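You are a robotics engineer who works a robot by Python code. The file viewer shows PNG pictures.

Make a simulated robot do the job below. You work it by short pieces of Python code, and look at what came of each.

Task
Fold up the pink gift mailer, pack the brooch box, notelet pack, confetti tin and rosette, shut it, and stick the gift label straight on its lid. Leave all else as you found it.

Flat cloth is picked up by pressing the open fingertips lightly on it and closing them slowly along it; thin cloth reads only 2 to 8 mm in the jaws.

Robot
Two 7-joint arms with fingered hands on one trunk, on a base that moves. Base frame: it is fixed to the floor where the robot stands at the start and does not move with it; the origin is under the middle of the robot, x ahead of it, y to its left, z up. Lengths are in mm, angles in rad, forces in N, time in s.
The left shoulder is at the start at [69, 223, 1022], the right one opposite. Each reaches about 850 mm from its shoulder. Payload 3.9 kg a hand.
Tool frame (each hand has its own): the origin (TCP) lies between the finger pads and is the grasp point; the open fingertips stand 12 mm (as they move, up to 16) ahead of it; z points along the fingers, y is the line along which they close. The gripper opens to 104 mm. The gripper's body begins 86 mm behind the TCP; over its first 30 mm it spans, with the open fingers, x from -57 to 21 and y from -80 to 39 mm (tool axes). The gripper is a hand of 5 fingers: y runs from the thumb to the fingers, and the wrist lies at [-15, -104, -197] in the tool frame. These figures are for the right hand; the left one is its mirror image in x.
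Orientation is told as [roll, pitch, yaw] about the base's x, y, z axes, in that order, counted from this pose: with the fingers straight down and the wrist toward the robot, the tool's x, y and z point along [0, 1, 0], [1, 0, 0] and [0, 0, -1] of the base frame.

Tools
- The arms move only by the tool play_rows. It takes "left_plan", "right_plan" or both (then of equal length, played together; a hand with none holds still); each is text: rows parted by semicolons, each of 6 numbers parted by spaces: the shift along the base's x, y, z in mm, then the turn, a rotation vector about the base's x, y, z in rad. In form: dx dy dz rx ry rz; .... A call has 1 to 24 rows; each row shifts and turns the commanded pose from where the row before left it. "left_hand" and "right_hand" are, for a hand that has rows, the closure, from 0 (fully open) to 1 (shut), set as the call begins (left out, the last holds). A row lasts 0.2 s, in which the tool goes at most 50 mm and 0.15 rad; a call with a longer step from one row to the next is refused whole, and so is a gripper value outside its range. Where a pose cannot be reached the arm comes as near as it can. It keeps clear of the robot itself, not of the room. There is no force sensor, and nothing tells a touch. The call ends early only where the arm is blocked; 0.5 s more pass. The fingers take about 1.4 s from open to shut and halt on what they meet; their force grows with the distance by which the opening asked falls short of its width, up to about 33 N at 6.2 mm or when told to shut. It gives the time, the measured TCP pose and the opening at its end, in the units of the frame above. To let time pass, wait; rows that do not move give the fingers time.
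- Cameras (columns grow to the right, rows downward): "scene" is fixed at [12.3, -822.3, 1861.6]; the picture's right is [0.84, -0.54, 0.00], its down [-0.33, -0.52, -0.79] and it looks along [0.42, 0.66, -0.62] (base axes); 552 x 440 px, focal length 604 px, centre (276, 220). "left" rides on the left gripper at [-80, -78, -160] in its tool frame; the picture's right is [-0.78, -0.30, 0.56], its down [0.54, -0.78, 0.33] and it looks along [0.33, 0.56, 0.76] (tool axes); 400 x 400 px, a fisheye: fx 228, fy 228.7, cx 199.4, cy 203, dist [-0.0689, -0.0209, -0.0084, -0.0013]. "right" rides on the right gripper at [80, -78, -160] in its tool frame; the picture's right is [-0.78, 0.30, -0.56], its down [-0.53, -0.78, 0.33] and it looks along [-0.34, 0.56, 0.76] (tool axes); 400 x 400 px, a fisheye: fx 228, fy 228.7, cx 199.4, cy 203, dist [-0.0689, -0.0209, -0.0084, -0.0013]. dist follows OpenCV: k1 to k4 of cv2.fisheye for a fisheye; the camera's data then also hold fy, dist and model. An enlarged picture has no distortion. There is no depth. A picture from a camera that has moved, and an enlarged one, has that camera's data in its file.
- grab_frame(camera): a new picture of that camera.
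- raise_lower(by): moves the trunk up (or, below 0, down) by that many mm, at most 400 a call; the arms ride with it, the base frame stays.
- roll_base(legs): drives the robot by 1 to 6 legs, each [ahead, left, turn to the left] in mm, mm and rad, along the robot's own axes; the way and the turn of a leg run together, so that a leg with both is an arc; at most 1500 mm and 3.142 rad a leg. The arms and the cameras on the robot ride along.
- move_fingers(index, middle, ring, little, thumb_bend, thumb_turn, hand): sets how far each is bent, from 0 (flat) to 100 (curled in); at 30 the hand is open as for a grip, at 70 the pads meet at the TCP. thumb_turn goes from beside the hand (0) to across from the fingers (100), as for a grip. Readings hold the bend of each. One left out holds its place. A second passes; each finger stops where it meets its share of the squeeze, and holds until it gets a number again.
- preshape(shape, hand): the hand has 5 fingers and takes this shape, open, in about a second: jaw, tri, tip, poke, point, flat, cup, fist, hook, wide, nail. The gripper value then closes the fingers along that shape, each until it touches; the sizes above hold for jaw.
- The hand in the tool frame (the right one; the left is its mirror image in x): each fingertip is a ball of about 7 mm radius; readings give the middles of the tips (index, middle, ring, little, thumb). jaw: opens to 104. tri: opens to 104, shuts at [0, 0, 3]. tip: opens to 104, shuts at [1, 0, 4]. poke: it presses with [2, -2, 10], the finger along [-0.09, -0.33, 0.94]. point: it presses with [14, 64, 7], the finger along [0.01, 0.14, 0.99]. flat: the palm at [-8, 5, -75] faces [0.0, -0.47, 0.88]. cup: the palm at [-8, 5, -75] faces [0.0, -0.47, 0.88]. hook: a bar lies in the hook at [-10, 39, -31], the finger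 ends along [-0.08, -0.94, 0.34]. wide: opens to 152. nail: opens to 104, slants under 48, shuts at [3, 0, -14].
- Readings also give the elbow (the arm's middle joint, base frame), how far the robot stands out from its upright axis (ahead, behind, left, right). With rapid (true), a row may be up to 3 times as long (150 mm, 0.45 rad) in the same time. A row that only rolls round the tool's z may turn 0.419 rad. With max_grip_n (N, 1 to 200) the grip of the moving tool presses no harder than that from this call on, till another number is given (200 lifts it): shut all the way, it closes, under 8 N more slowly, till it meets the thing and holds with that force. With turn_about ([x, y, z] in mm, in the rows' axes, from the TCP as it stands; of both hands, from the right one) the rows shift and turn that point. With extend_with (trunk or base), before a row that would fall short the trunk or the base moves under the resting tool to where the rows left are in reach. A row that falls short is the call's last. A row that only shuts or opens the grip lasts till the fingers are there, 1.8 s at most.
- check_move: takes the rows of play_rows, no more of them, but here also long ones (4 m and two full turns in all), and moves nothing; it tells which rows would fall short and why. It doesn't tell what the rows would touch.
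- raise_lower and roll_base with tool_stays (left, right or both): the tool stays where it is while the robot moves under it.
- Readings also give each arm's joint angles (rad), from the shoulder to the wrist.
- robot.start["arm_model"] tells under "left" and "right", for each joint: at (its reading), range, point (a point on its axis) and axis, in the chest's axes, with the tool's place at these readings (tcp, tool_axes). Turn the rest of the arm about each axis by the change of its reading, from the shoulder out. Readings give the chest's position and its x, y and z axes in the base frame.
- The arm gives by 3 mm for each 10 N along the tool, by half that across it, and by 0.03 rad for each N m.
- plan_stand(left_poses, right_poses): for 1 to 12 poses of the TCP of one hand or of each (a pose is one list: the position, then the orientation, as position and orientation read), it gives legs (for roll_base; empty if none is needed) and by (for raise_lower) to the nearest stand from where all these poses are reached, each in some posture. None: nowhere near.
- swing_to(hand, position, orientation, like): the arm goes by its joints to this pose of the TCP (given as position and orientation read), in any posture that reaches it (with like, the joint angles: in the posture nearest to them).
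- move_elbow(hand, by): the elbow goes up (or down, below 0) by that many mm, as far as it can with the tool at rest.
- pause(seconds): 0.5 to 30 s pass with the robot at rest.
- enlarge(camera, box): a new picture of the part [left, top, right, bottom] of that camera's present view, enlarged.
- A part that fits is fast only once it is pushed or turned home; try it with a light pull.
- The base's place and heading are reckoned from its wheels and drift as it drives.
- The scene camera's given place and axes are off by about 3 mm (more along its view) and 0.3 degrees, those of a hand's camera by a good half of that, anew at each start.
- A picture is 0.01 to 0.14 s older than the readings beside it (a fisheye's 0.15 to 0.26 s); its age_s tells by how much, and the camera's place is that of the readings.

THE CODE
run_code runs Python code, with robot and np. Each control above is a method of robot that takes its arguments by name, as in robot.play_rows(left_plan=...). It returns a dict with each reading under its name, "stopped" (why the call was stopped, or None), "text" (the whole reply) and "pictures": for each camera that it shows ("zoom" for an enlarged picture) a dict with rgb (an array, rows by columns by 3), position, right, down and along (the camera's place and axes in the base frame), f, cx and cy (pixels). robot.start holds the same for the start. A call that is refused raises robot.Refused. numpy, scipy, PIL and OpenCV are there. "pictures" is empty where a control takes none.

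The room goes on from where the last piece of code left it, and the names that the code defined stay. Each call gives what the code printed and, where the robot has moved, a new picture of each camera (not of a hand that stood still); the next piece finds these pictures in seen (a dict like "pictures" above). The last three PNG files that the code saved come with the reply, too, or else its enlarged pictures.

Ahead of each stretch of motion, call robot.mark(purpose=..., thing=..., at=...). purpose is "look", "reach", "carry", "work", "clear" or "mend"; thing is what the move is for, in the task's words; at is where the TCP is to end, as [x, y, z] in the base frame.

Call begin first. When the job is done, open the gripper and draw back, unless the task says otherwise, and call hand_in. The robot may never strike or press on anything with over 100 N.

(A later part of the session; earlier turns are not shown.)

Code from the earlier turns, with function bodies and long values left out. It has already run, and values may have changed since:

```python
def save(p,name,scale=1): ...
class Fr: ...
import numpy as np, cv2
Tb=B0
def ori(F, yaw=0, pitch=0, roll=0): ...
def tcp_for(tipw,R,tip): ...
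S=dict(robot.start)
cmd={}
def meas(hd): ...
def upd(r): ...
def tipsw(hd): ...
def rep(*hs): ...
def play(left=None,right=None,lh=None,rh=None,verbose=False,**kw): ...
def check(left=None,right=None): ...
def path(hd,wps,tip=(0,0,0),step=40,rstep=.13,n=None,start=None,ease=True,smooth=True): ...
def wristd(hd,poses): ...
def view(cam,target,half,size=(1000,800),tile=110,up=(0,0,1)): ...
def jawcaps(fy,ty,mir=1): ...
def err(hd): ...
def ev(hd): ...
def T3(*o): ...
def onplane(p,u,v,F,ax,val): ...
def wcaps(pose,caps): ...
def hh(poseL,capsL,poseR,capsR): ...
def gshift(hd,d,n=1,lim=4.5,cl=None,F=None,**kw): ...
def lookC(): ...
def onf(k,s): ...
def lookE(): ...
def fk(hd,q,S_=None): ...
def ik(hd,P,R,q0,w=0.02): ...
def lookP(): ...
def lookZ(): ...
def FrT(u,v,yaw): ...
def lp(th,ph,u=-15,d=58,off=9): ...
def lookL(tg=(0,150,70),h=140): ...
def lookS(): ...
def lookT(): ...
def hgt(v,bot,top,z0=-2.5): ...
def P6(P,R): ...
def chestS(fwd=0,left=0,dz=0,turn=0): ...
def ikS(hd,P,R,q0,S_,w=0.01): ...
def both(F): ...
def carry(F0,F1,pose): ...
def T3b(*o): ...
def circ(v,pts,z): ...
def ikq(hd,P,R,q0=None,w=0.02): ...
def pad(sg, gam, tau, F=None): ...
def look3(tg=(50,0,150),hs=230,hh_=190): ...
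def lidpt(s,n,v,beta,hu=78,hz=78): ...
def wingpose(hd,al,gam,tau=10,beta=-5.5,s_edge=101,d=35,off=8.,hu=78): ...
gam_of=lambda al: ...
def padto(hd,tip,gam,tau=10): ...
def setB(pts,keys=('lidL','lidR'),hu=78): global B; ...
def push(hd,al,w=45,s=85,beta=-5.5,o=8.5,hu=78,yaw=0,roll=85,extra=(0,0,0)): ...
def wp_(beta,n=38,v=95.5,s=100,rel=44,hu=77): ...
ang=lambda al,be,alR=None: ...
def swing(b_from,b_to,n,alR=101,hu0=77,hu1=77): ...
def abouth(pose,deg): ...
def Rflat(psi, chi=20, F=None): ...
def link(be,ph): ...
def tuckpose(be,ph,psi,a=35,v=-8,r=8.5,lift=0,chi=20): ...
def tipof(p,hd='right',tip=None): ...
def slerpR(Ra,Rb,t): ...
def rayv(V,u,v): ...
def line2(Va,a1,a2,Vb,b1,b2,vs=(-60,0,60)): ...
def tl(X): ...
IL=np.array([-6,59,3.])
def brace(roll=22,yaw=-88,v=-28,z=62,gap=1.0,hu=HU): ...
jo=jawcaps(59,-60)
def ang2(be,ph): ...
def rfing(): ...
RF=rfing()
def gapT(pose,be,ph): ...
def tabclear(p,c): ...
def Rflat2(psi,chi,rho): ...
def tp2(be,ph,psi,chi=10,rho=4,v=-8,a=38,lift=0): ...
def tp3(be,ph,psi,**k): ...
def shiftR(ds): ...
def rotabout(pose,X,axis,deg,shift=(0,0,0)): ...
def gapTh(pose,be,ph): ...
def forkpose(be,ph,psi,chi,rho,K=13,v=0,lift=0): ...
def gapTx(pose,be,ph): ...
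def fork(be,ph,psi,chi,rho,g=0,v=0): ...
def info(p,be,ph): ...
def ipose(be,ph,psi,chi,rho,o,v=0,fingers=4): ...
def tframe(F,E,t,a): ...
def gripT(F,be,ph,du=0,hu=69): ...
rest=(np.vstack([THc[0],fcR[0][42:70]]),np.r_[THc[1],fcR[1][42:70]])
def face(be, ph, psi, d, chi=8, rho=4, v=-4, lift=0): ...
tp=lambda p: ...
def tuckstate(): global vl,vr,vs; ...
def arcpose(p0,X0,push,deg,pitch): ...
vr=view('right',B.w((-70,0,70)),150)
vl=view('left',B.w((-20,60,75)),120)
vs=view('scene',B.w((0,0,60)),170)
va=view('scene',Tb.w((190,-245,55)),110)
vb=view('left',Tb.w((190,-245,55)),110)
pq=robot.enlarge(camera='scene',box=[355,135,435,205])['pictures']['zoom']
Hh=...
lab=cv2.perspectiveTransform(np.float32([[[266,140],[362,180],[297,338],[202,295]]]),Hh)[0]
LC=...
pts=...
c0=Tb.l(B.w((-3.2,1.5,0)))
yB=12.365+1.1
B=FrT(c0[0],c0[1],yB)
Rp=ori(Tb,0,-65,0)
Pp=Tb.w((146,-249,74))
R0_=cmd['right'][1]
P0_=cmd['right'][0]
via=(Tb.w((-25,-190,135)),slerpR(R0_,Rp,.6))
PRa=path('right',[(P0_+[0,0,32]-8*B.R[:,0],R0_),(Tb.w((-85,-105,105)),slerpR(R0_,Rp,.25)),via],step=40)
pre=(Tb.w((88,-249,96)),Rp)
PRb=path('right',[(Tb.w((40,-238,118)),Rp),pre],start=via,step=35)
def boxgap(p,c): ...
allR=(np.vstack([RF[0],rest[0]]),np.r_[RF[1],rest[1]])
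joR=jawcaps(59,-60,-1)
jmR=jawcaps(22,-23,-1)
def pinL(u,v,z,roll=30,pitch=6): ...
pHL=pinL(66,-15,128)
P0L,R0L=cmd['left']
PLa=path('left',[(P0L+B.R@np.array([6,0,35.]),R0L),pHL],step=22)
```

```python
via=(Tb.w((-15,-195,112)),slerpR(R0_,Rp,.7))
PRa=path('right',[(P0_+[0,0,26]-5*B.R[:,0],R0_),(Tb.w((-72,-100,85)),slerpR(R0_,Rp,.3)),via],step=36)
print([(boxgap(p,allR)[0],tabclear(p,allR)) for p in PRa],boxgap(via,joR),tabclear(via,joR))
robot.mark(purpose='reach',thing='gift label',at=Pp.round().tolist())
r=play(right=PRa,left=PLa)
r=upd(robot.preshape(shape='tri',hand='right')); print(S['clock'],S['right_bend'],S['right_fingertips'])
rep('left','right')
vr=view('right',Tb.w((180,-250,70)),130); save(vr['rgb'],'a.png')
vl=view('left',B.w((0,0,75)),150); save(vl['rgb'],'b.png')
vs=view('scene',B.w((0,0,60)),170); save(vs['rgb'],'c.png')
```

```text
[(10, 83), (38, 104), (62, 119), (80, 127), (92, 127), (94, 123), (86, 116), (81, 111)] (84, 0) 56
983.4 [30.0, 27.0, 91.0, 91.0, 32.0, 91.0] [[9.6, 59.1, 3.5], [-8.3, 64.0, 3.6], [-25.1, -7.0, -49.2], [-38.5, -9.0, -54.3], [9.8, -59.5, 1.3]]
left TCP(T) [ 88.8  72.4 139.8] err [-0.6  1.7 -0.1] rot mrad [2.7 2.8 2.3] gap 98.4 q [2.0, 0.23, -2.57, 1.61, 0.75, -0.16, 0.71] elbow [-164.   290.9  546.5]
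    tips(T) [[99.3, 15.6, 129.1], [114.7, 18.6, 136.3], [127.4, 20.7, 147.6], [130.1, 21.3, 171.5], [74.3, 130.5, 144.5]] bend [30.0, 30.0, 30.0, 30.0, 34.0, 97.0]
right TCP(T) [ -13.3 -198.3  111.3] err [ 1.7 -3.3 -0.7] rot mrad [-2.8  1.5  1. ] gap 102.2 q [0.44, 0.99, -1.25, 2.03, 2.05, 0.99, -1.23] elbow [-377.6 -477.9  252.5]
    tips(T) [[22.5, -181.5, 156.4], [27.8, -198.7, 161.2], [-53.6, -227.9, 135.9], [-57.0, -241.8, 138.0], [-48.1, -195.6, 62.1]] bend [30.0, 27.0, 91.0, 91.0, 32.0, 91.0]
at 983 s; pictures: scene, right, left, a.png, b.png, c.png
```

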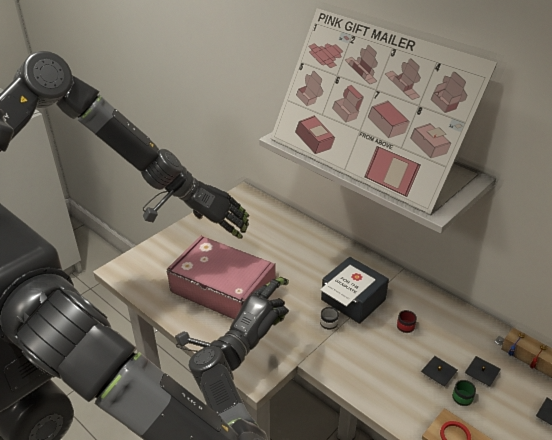

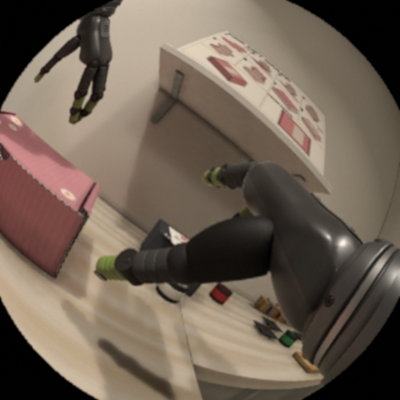

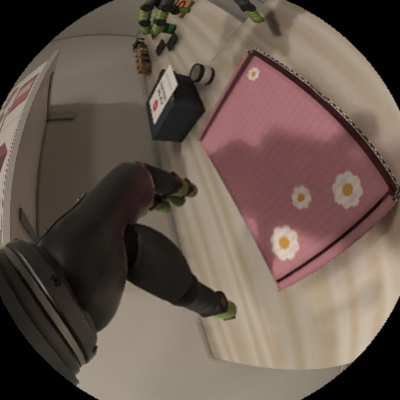

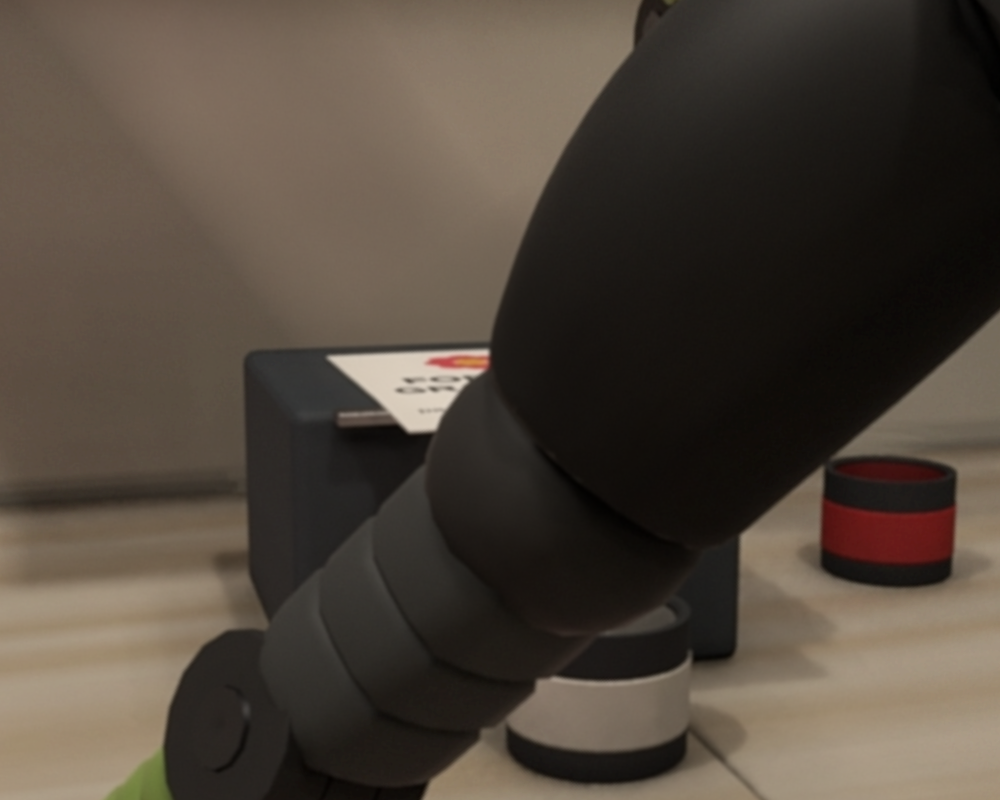

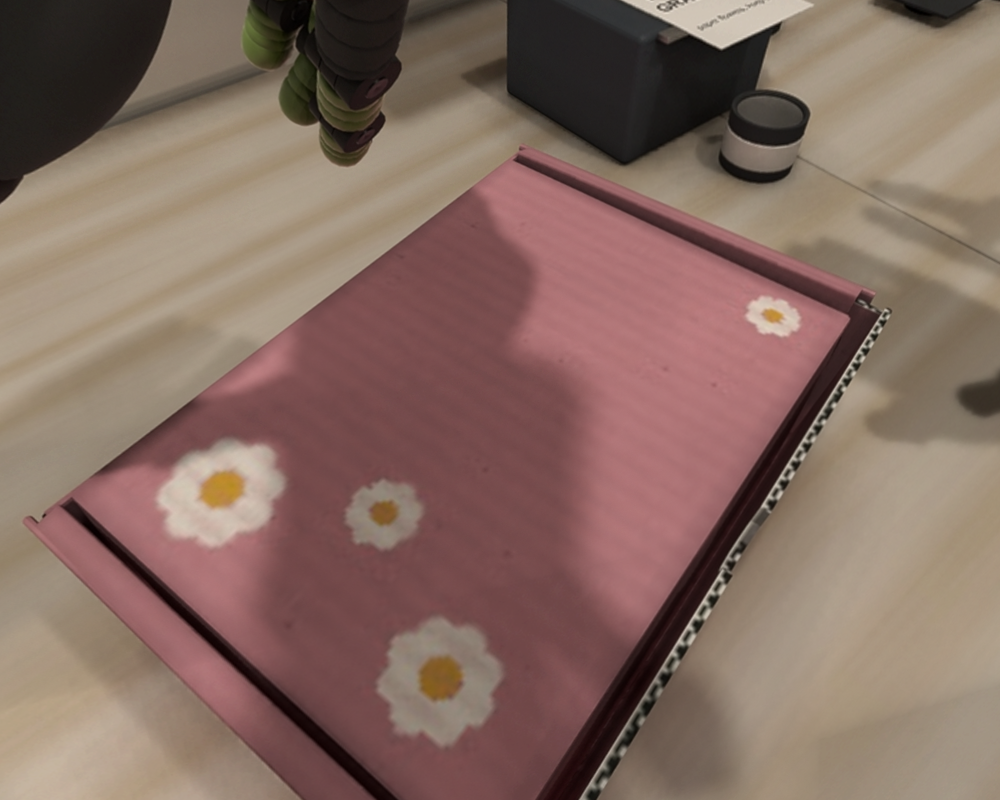

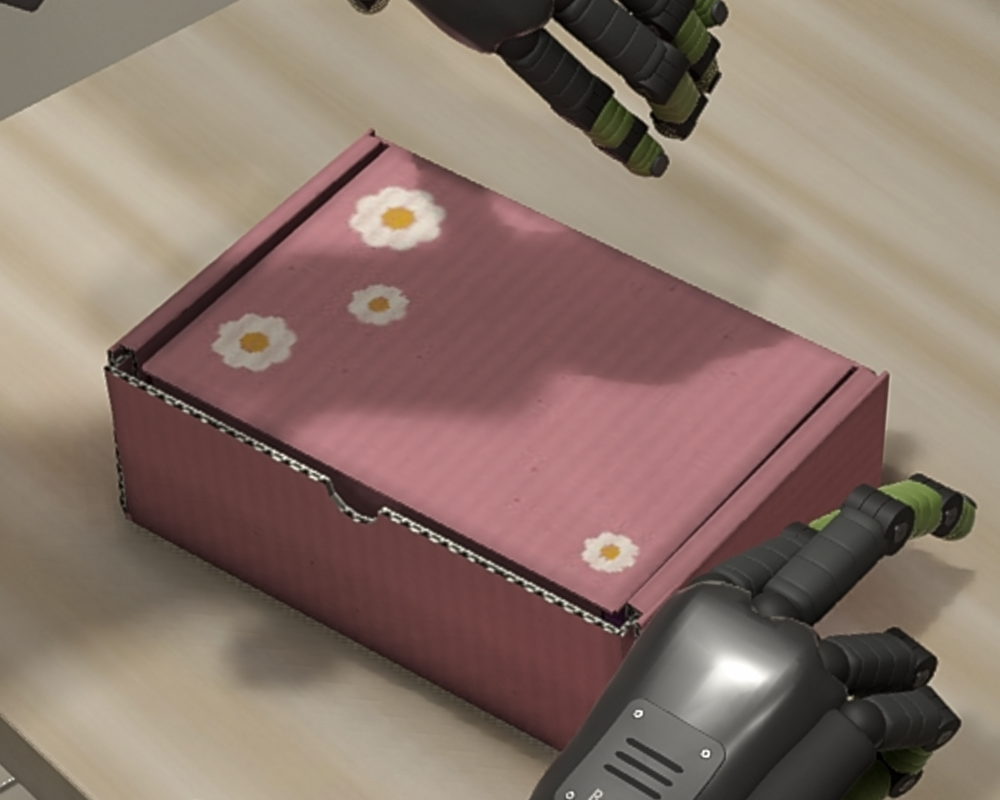

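```python
va=view('scene',Tb.w((190,-245,55)),110); vb=view('left',Tb.w((190,-245,55)),110); save(vb['rgb'],'b.png')
print('nl',T3b((va,237,430),(vr,410,432)),T3b((va,237,430),(vr,410,432),(vl,722,48)),'fl',T3b((va,528,128),(vr,327,356)),'nr',T3b((va,531,570),(vl,813,4)))
pts=dict(bL=T3((vs,372,130),(vl,26,521)),bR=T3((vs,887,373),(vl,522,148)),hL=T3((vs,390,144),(vl,72,498)),hR=T3((vs,855,367),(vl,516,160)),lidR=T3((vs,615,611),(vl,850,318)),fR=T3((vs,624,634),(vl,889,314)),f1=T3((vs,255,342),(vl,440,678)),f2=T3((vs,398,218),(vl,223,487)),f3=T3((vs,379,304),(vl,384,513)),f4=T3((vs,610,552),(vl,773,315)))
for k,v in pts.items(): print(k,v)
print('lidL',onplane(vs,143,371,B,2,75))
```

```text
nl (array([ 134.5, -214.6,   73.2]), array([1.5, 1.5])) (array([ 135.1, -214.7,   73.6]), array([1.3, 2. , 1.3])) fl (array([ 248.6, -215.1,   74.4]), array([1.8, 1.8])) nr (array([ 135.2, -289.2,   75. ]), array([0.9, 0.9]))
bL (array([ 71.8, 108.4,  78.7]), array([0.1, 0.1]))
bR (array([  71.1, -109. ,   78. ]), array([0.2, 0.2]))
hL (array([67.6, 97.3, 80.1]), array([0.2, 0.2]))
hR (array([ 66.8, -99.1,  79. ]), array([0.1, 0.1]))
lidR (array([-71.4, -97. ,  75.1]), array([0.1, 0.1]))
fR (array([ -80.3, -105.8,   76.4]), array([0.8, 0.8]))
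f1 (array([-38.9,  74.1,  76.1]), array([0.4, 0.4]))
f2 (array([38.2, 71.2, 79.6]), array([0.5, 0.5]))
f3 (array([-0.3, 50.6, 77.8]), array([0.3, 0.3]))
f4 (array([-51.1, -81.3,  76.4]), array([0.5, 0.5]))
lidL [-72.   96.5  75. ]
at 983 s; pictures: b.png
```

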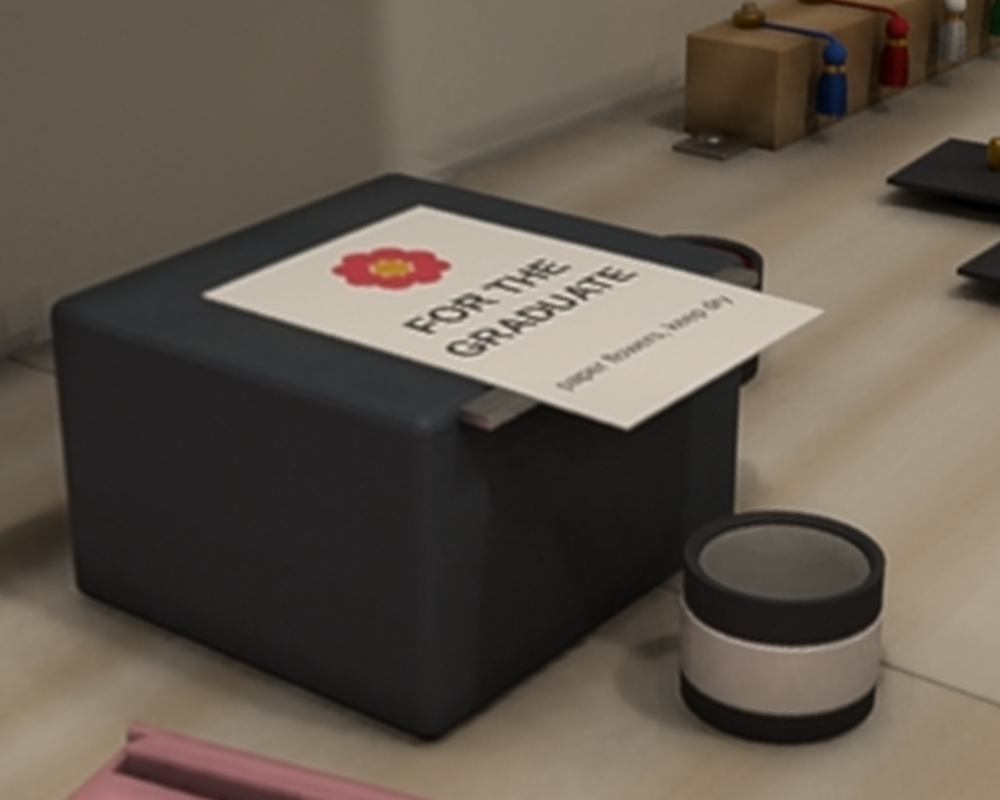

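```python
Rp=ori(Tb,-0.4,-65,0); pre=(Tb.w((108,-252,87)),Rp)
PRb=path('right',[(Tb.w((55,-240,108)),Rp),pre],step=24)
print(len(PRb),[tabclear(p,joR) for p in PRb])
r=play(right=PRb,rh=0.7,max_grip_n=8)
print(S['clock'],S['right_bend'],S['right_fingertips'],S['right_finger_gap']); rep('right')
vr=view('right',Tb.w((150,-250,70)),80); save(vr['rgb'],'a.png')
vl=view('left',Tb.w((140,-250,70)),90); save(vl['rgb'],'b.png')
vs=view('scene',Tb.w((150,-250,70)),110); save(vs['rgb'],'c.png')
```

```text
7 [55, 52, 50, 46, 41, 31, 25]
985.4 [59.0, 59.0, 95.0, 96.0, 58.0, 100.0] [[8.4, 22.4, 3.5], [-8.9, 21.4, 4.0], [-25.9, -7.5, -55.4], [-36.4, -7.1, -61.9], [-0.6, -21.8, 2.4]] 32.1
right TCP(T) [ 108.8 -254.3   87. ] err [ 0.8 -2.3  0. ] rot mrad [-1.3  1.5  3.2] gap 32.1 q [0.55, 0.76, -1.19, 1.44, 1.78, 0.96, -0.81] elbow [-326.5 -429.   219.3]
    tips(T) [[121.5, -245.9, 105.8], [121.4, -263.2, 104.7], [55.3, -280.0, 103.7], [49.6, -290.4, 106.9], [101.7, -254.9, 66.2]] bend [59.0, 59.0, 95.0, 96.0, 58.0, 100.0]
at 985 s; pictures: scene, right, a.png, b.png, c.png
```

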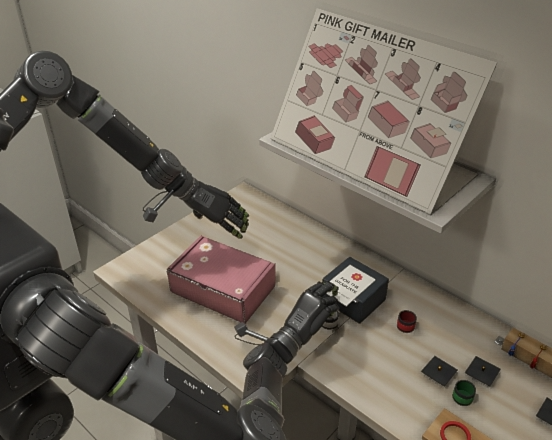

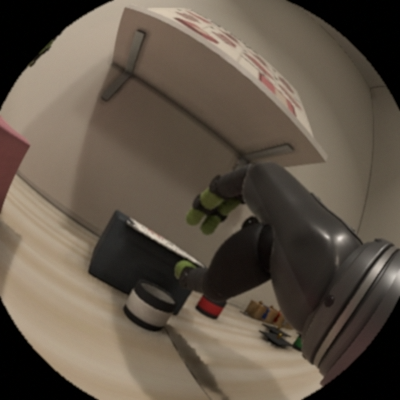

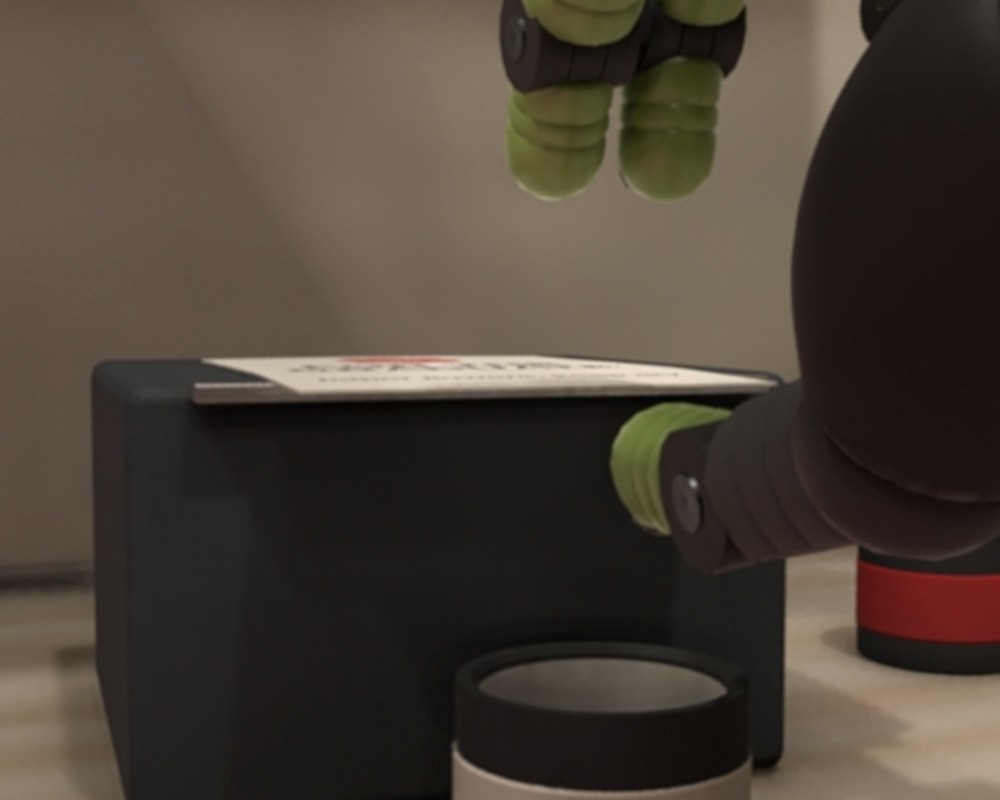

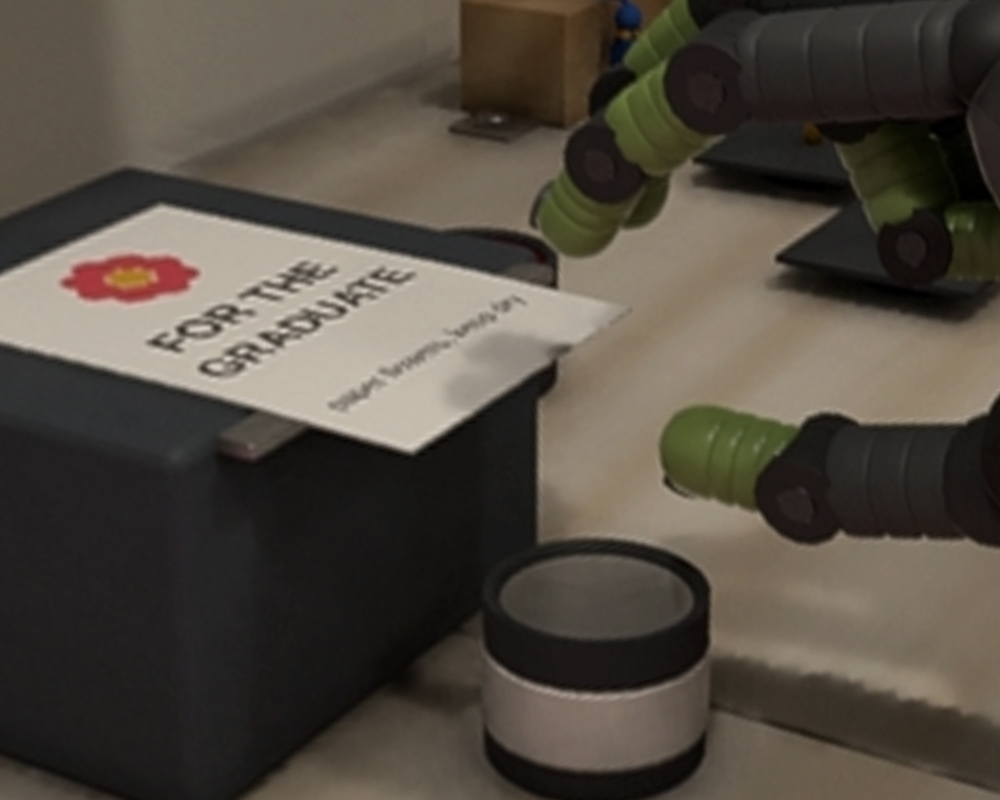

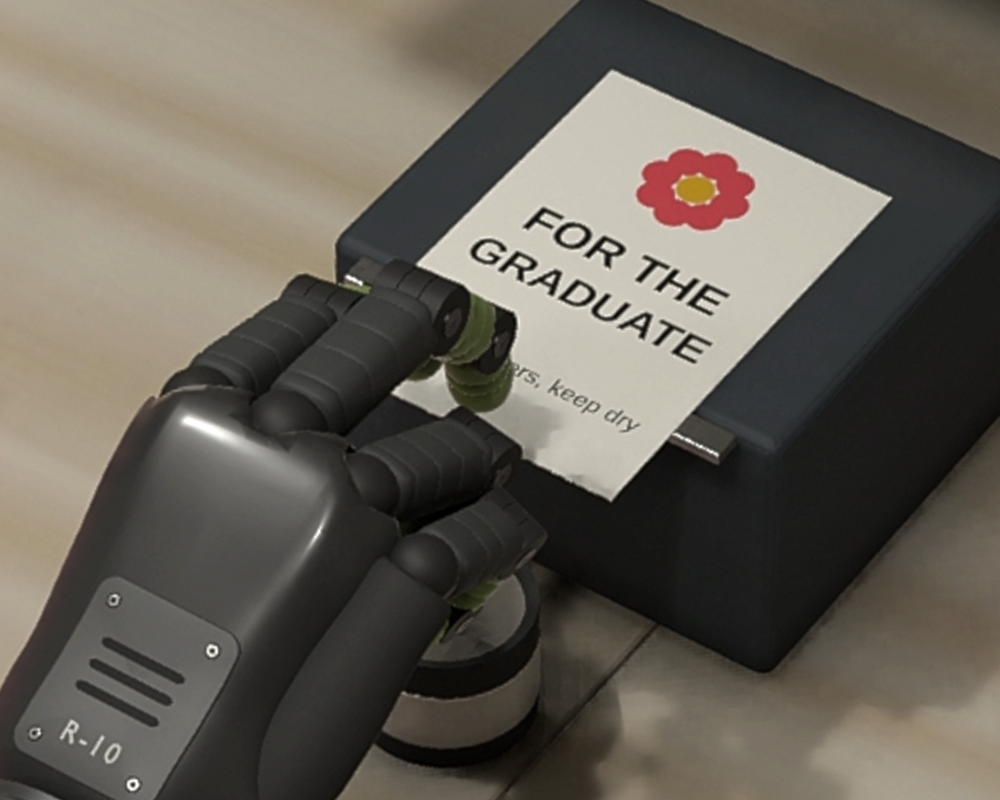

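```python
LC=dict(nl=T3b((va,237,430),(vr,299,392),(vl,415,453)),nr=T3b((vs,611,501),(vr,772,384),(vl,633,311)),fl=T3b((vs,612,70),(vr,204,359)),fr=T3b((vs,892,198),(vr,540,356),(vl,161,205)))
for k,v in LC.items(): print(k,v)
print('nl (hand cams)',T3b((vr,299,392),(vl,415,453)),'nr',T3b((vr,772,384),(vl,633,311)))
print('IP pin',T3b((vr,688,503),(vl,795,505)),'IP bottom',onplane(vr,715,572,Tb,1,-250),'MCP bottom',onplane(vr,940,557,Tb,1,-252),'cup',T3b((vr,602,678),(vl,596,586)),'bar',T3b((vr,196,400),(vl,248,457)))
```

```text
nl (array([ 134.9, -214.2,   73.8]), array([0.8, 1.2, 0.7]))
nr (array([ 134.7, -290.1,   73.9]), array([0.6, 1.3, 1. ]))
fl (array([ 248.8, -214.6,   74.6]), array([1.2, 1.2]))
fr (array([ 248.6, -291.3,   75. ]), array([1.5, 2.3, 1.2]))
nl (hand cams) (array([ 135.8, -215.3,   73.3]), array([0.7, 0.7])) nr (array([ 136. , -291.7,   73.3]), array([0.9, 0.9]))
IP pin (array([  81.8, -250.3,   62.7]), array([0.8, 0.8])) IP bottom [  75.1 -250.    55.1] MCP bottom [  36.8 -252.    62.9] cup (array([ 124.1, -257.6,   31.8]), array([1.3, 1.3])) bar (array([ 162.2, -203.8,   70.8]), array([0.7, 0.7]))
at 985 s; pictures: none, as the robot has not moved
```

```python
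Rp=ori(Tb,-0.2,-65,0); Pp=Tb.w((145.3,-251.6,74.3))
PR=path('right',[(Tb.w((128,-251.6,79)),Rp),(Pp,Rp)],step=13)
r=play(right=PR)
print(ev('right').round(1),Tb.l(tipsw('right')).round(1)[[0,1,4]].tolist())
if np.linalg.norm(ev('right'))<4.5:
    r=play(right=[cmd['right']]*4,rh=1.0,max_grip_n=8)
print(S['clock'],S['right_bend'],S['right_fingertips'],S['right_finger_gap']); rep('right')
vr=view('right',Tb.w((165,-250,74)),80); save(vr['rgb'],'a.png')
vl=view('left',Tb.w((170,-250,70)),100); save(vl['rgb'],'b.png')
vs=view('scene',Tb.w((180,-250,70)),110); save(vs['rgb'],'c.png')
```

```text
[ 0.2 -1.8  0.2] [[158.2, -244.6, 92.8], [157.8, -262.5, 93.4], [138.7, -253.4, 52.9]]
989.2 [67.0, 71.0, 99.0, 100.0, 69.0, 100.0] [[8.5, 4.2, 4.8], [-9.1, 5.8, 3.1], [-24.4, -7.0, -61.0], [-35.9, -6.8, -67.2], [0.2, -8.6, 3.1]] 0.2
right TCP(T) [ 146.4 -252.7   76.7] err [ 1.1 -1.1  2.4] rot mrad [ 1.2 -4.5 -3.9] gap 0.2 q [0.62, 0.66, -1.19, 1.25, 1.72, 0.91, -0.71] elbow [-304.1 -405.1  214. ]
    tips(T) [[152.6, -244.2, 78.5], [151.6, -261.8, 80.7], [87.9, -276.7, 95.8], [82.3, -288.1, 98.6], [145.6, -252.5, 67.6]] bend [67.0, 71.0, 99.0, 100.0, 69.0, 100.0]
at 989 s; pictures: scene, right, a.png, b.png, c.png
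```

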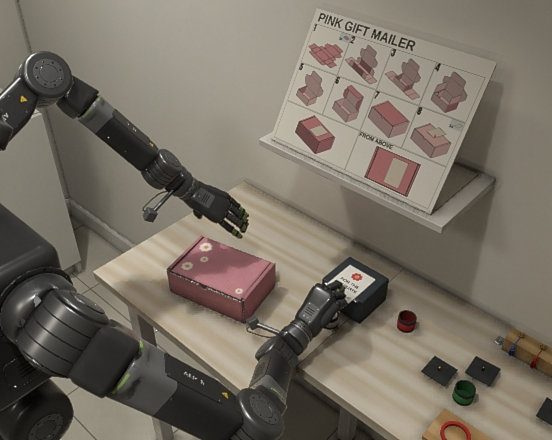

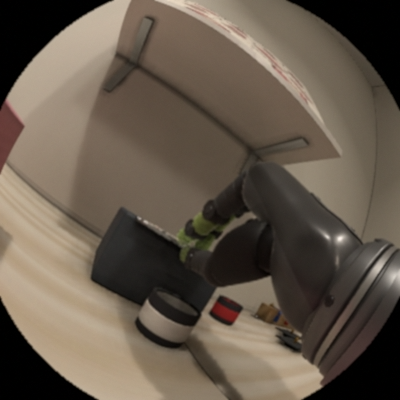

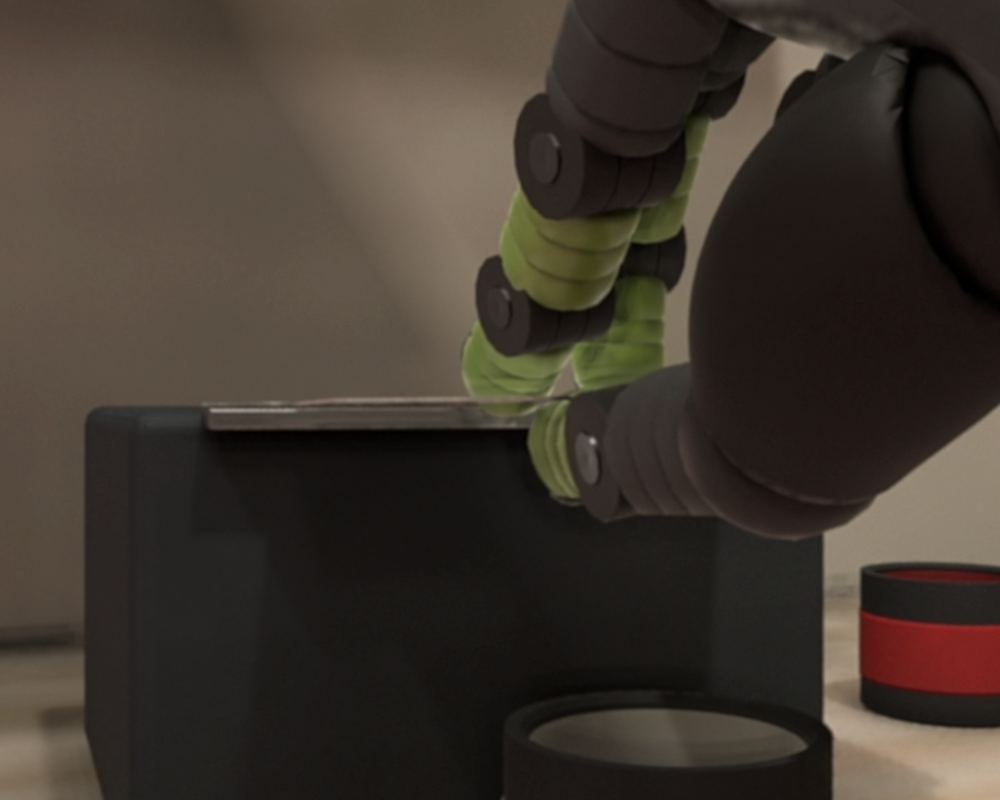

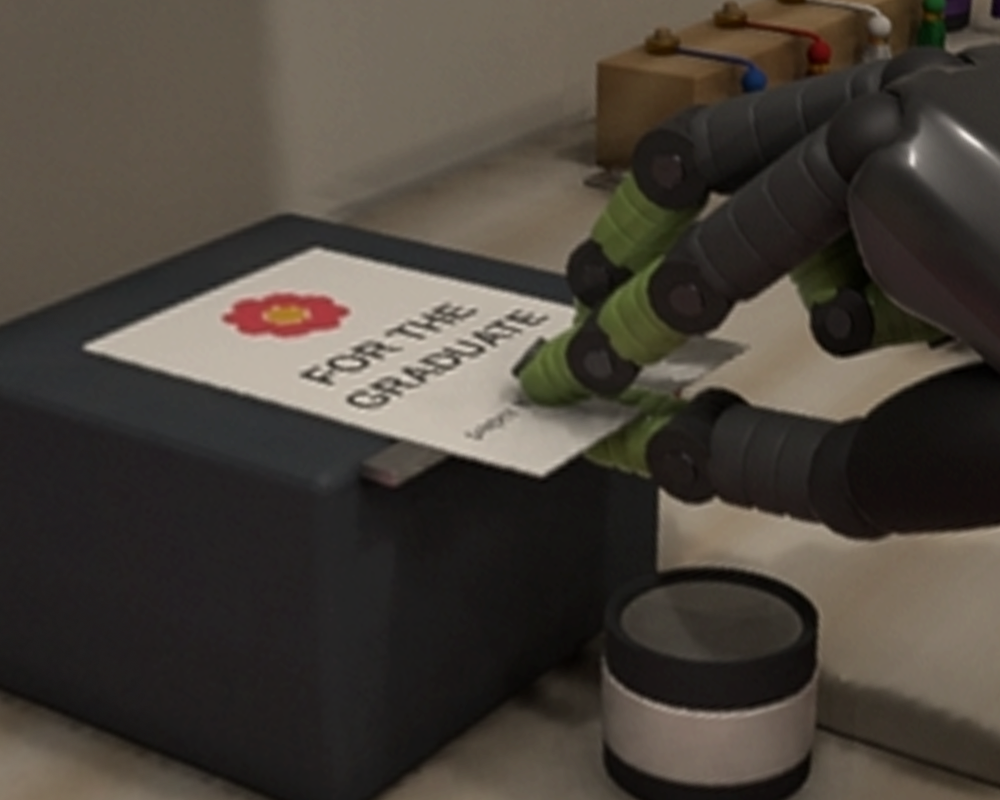

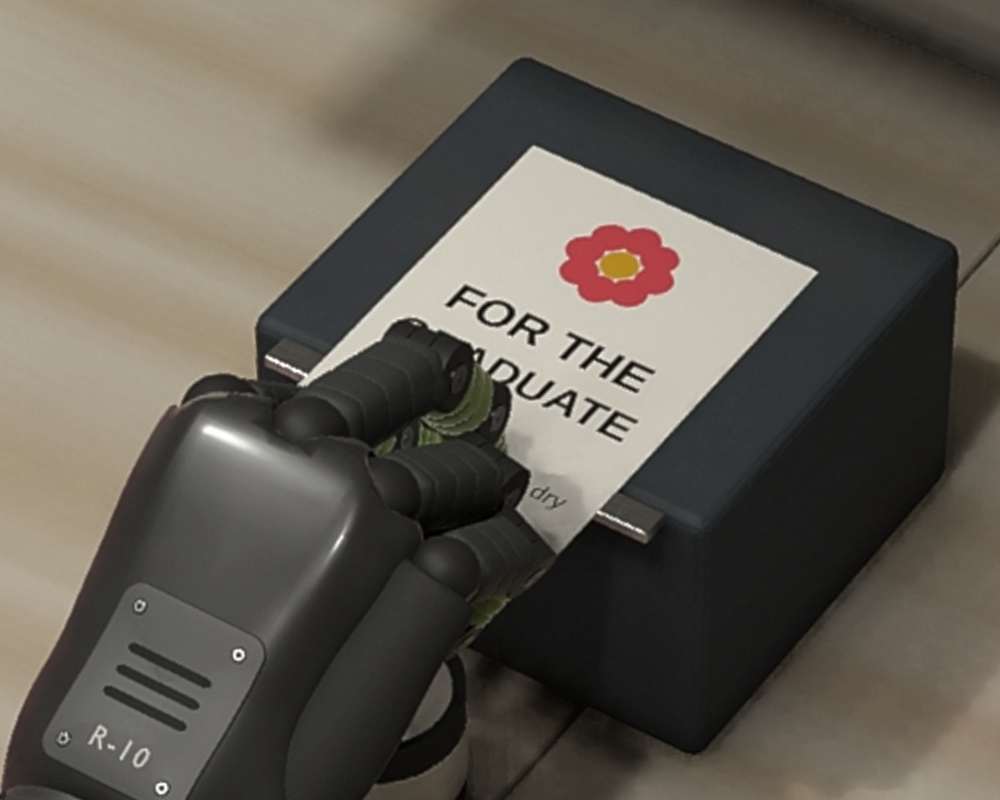

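```python
P0_,R0_=cmd['right']
PR=[(P0_+Tb.R@np.array([du,0,dz]),R0_) for du,dz in ((-2,4),(-6,9),(-12,17),(-18,25))]
robot.mark(purpose='carry',thing='gift label',at=B.w((-47,-21,92)).round().tolist())
r=play(right=PR)
print(S['clock'],S['right_bend'],S['right_fingertips'],S['right_finger_gap']); rep('right')
vr=view('right',Tb.w((165,-250,85)),90); save(vr['rgb'],'a.png')
vl=view('left',Tb.w((170,-250,80)),100); save(vl['rgb'],'b.png')
vs=view('scene',Tb.w((170,-250,80)),110); save(vs['rgb'],'c.png')
```

```text
990.5 [70.0, 71.0, 100.0, 100.0, 69.0, 100.0] [[8.4, 1.8, 3.9], [-9.1, 5.8, 3.1], [-24.8, -5.1, -65.0], [-37.4, -6.2, -70.2], [-1.4, -7.4, 1.6]] 0.2
right TCP(T) [ 128.6 -254.2   97.4] err [ 1.3 -2.6 -1.9] rot mrad [-1.7  3.5 -2.2] gap 0.2 q [0.6, 0.74, -1.19, 1.42, 1.8, 0.92, -0.82] elbow [-317.5 -426.9  224.9]
    tips(T) [[132.9, -245.8, 97.4], [133.8, -263.3, 101.3], [67.5, -278.6, 120.5], [62.2, -291.2, 121.7], [126.9, -255.6, 90.0]] bend [70.0, 71.0, 100.0, 100.0, 69.0, 100.0]
at 991 s; pictures: scene, right, a.png, b.png, c.png
```

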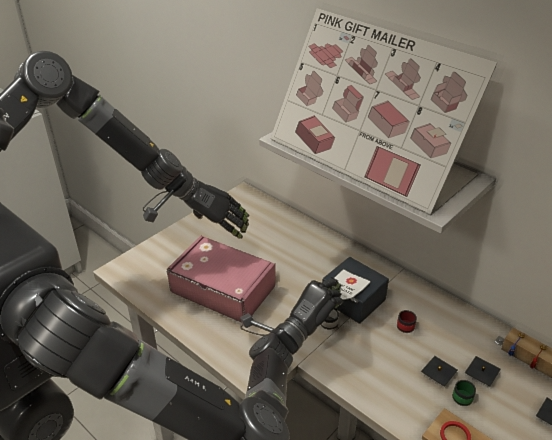

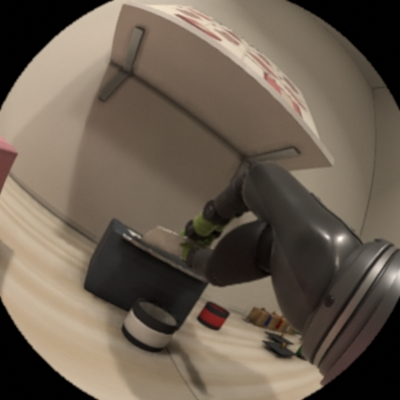

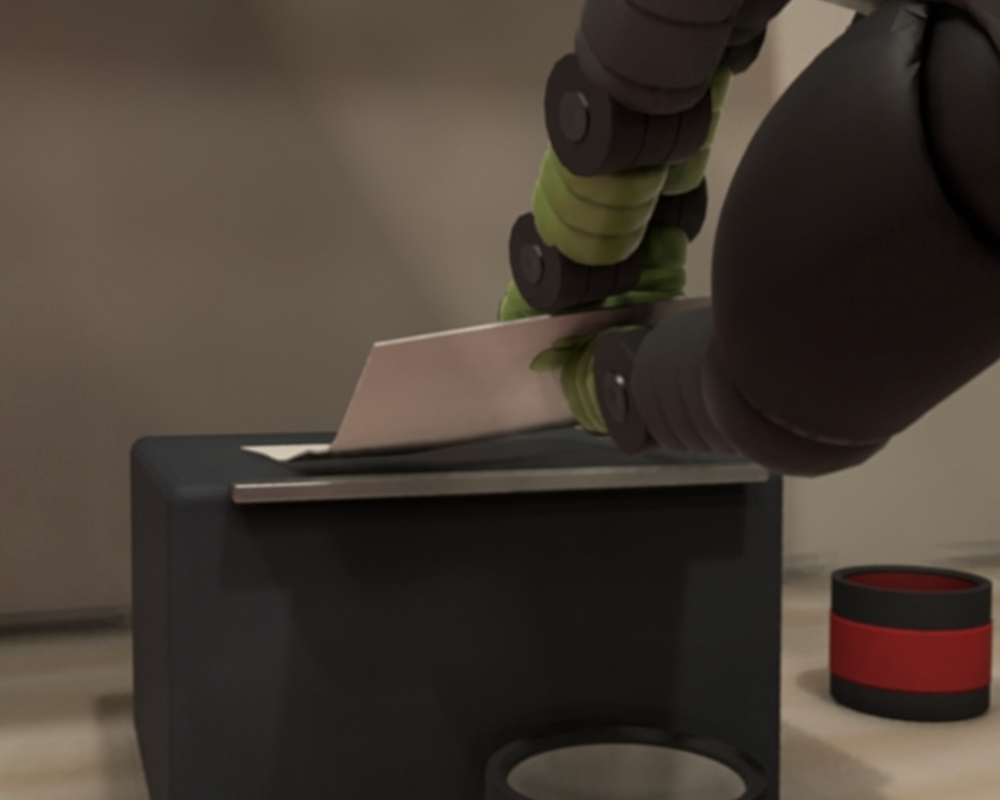

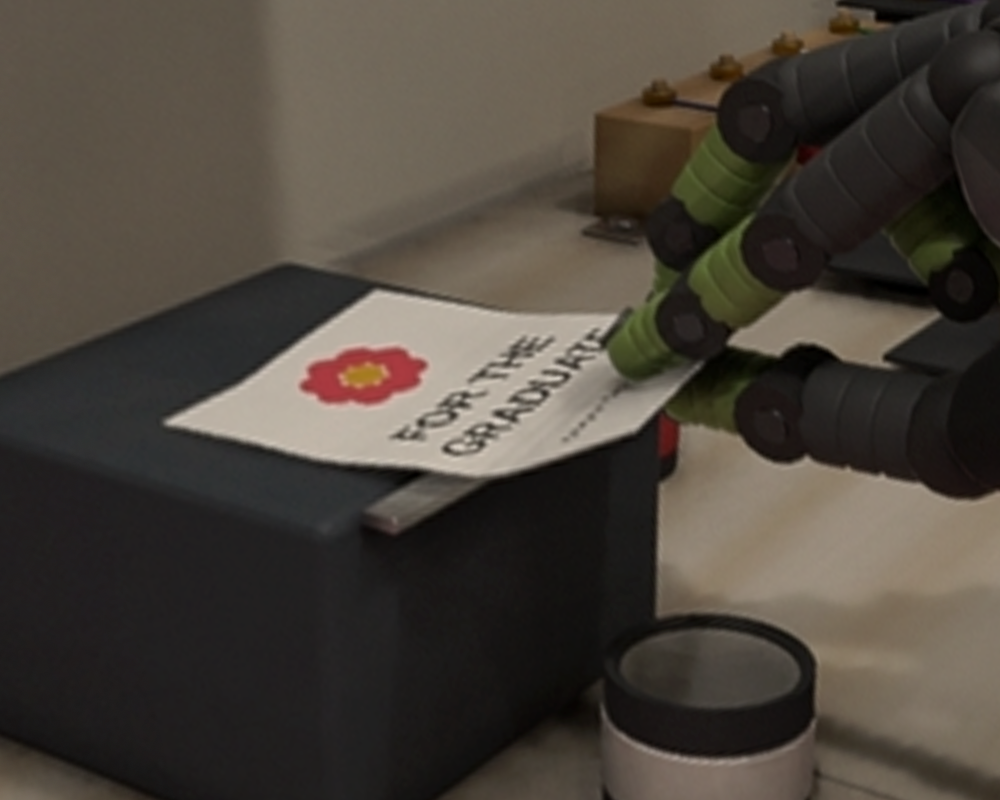

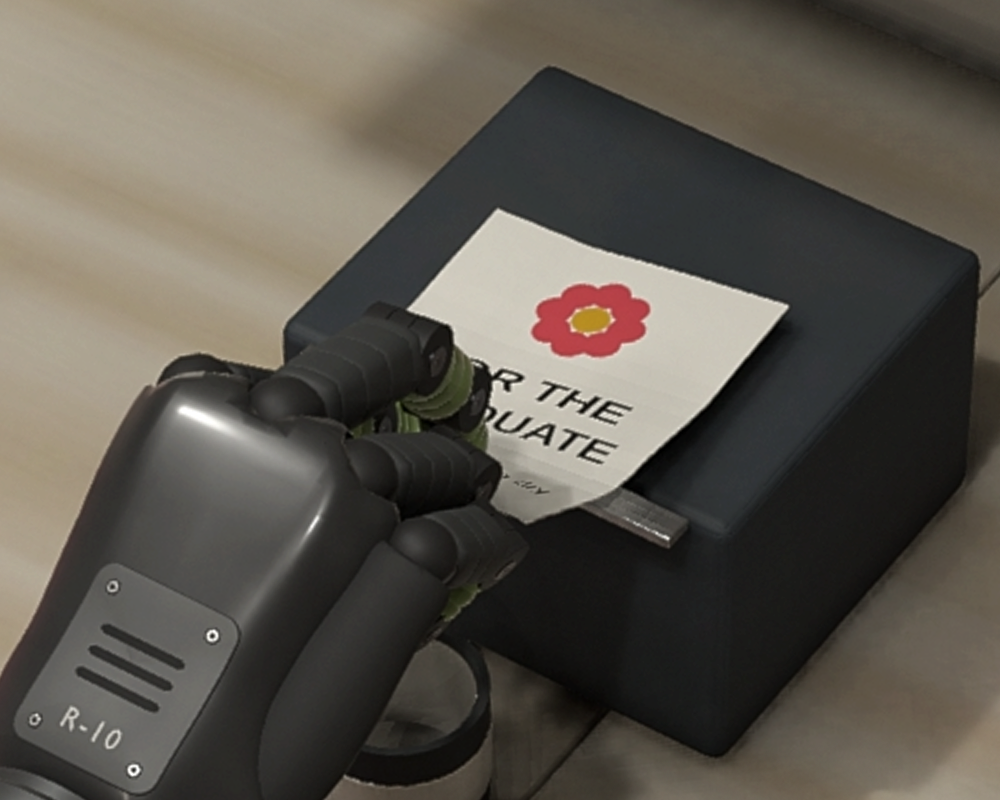

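```python
R1=ori(Tb,6,-78,0)
PR=path('right',[(Tb.w((112,-246,140)),slerpR(cmd['right'][1],R1,.6)),(Tb.w((70,-190,178)),R1)],step=24)
print(len(PR),[boxgap(p,jmR) for p in PR],[tabclear(p,jmR) for p in PR],hh(meas('left'),jo,PR[-1],jmR))
if 'every row' in check(right=PR)['text']:
    r=play(right=PR)
    print(S['clock'],S['right_bend'],S['right_fingertips'],S['right_finger_gap']); rep('right')
    tg=Tb.w((115,-185,150))
    vr=view('right',tg,110); save(vr['rgb'],'a.png')
    vl=view('left',tg,110); save(vl['rgb'],'b.png')
    vs=view('scene',tg,120); save(vs['rgb'],'c.png')
```

```text
7 [(47, 13), (56, 13), (64, 13), (69, 13), (72, 13), (77, 13), (80, 13)] [50, 55, 59, 67, 72, 75, 75] (176.6, 21, 14)
every row is in reach
right fingertips at the last pose, as now bent (base frame): [[574.0, -14.0, 961.0], [580.0, -30.0, 964.0], [521.0, -69.0, 969.0], [521.0, -82.0, 969.0], [574.0, -23.0, 953.0]]
992.4 [70.0, 71.0, 100.0, 100.0, 69.0, 100.0] [[8.4, 1.8, 3.9], [-9.1, 5.8, 3.1], [-24.8, -5.1, -65.0], [-37.4, -6.2, -70.2], [-1.4, -7.4, 1.6]] 0.2
right TCP(T) [  71.  -190.5  179. ] err [ 1.  -0.5  1. ] rot mrad [ 0.5  3.4 -0.9] gap 0.2 q [0.55, 0.79, -1.19, 1.69, 1.64, 1.06, -0.88] elbow [-333.6 -439.2  223. ]
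    tips(T) [[74.3, -181.8, 179.9], [76.1, -199.2, 184.0], [9.3, -221.9, 187.7], [5.3, -235.0, 187.7], [71.1, -191.9, 171.4]] bend [70.0, 71.0, 100.0, 100.0, 69.0, 100.0]
at 992 s; pictures: scene, right, a.png, b.png, c.png
```

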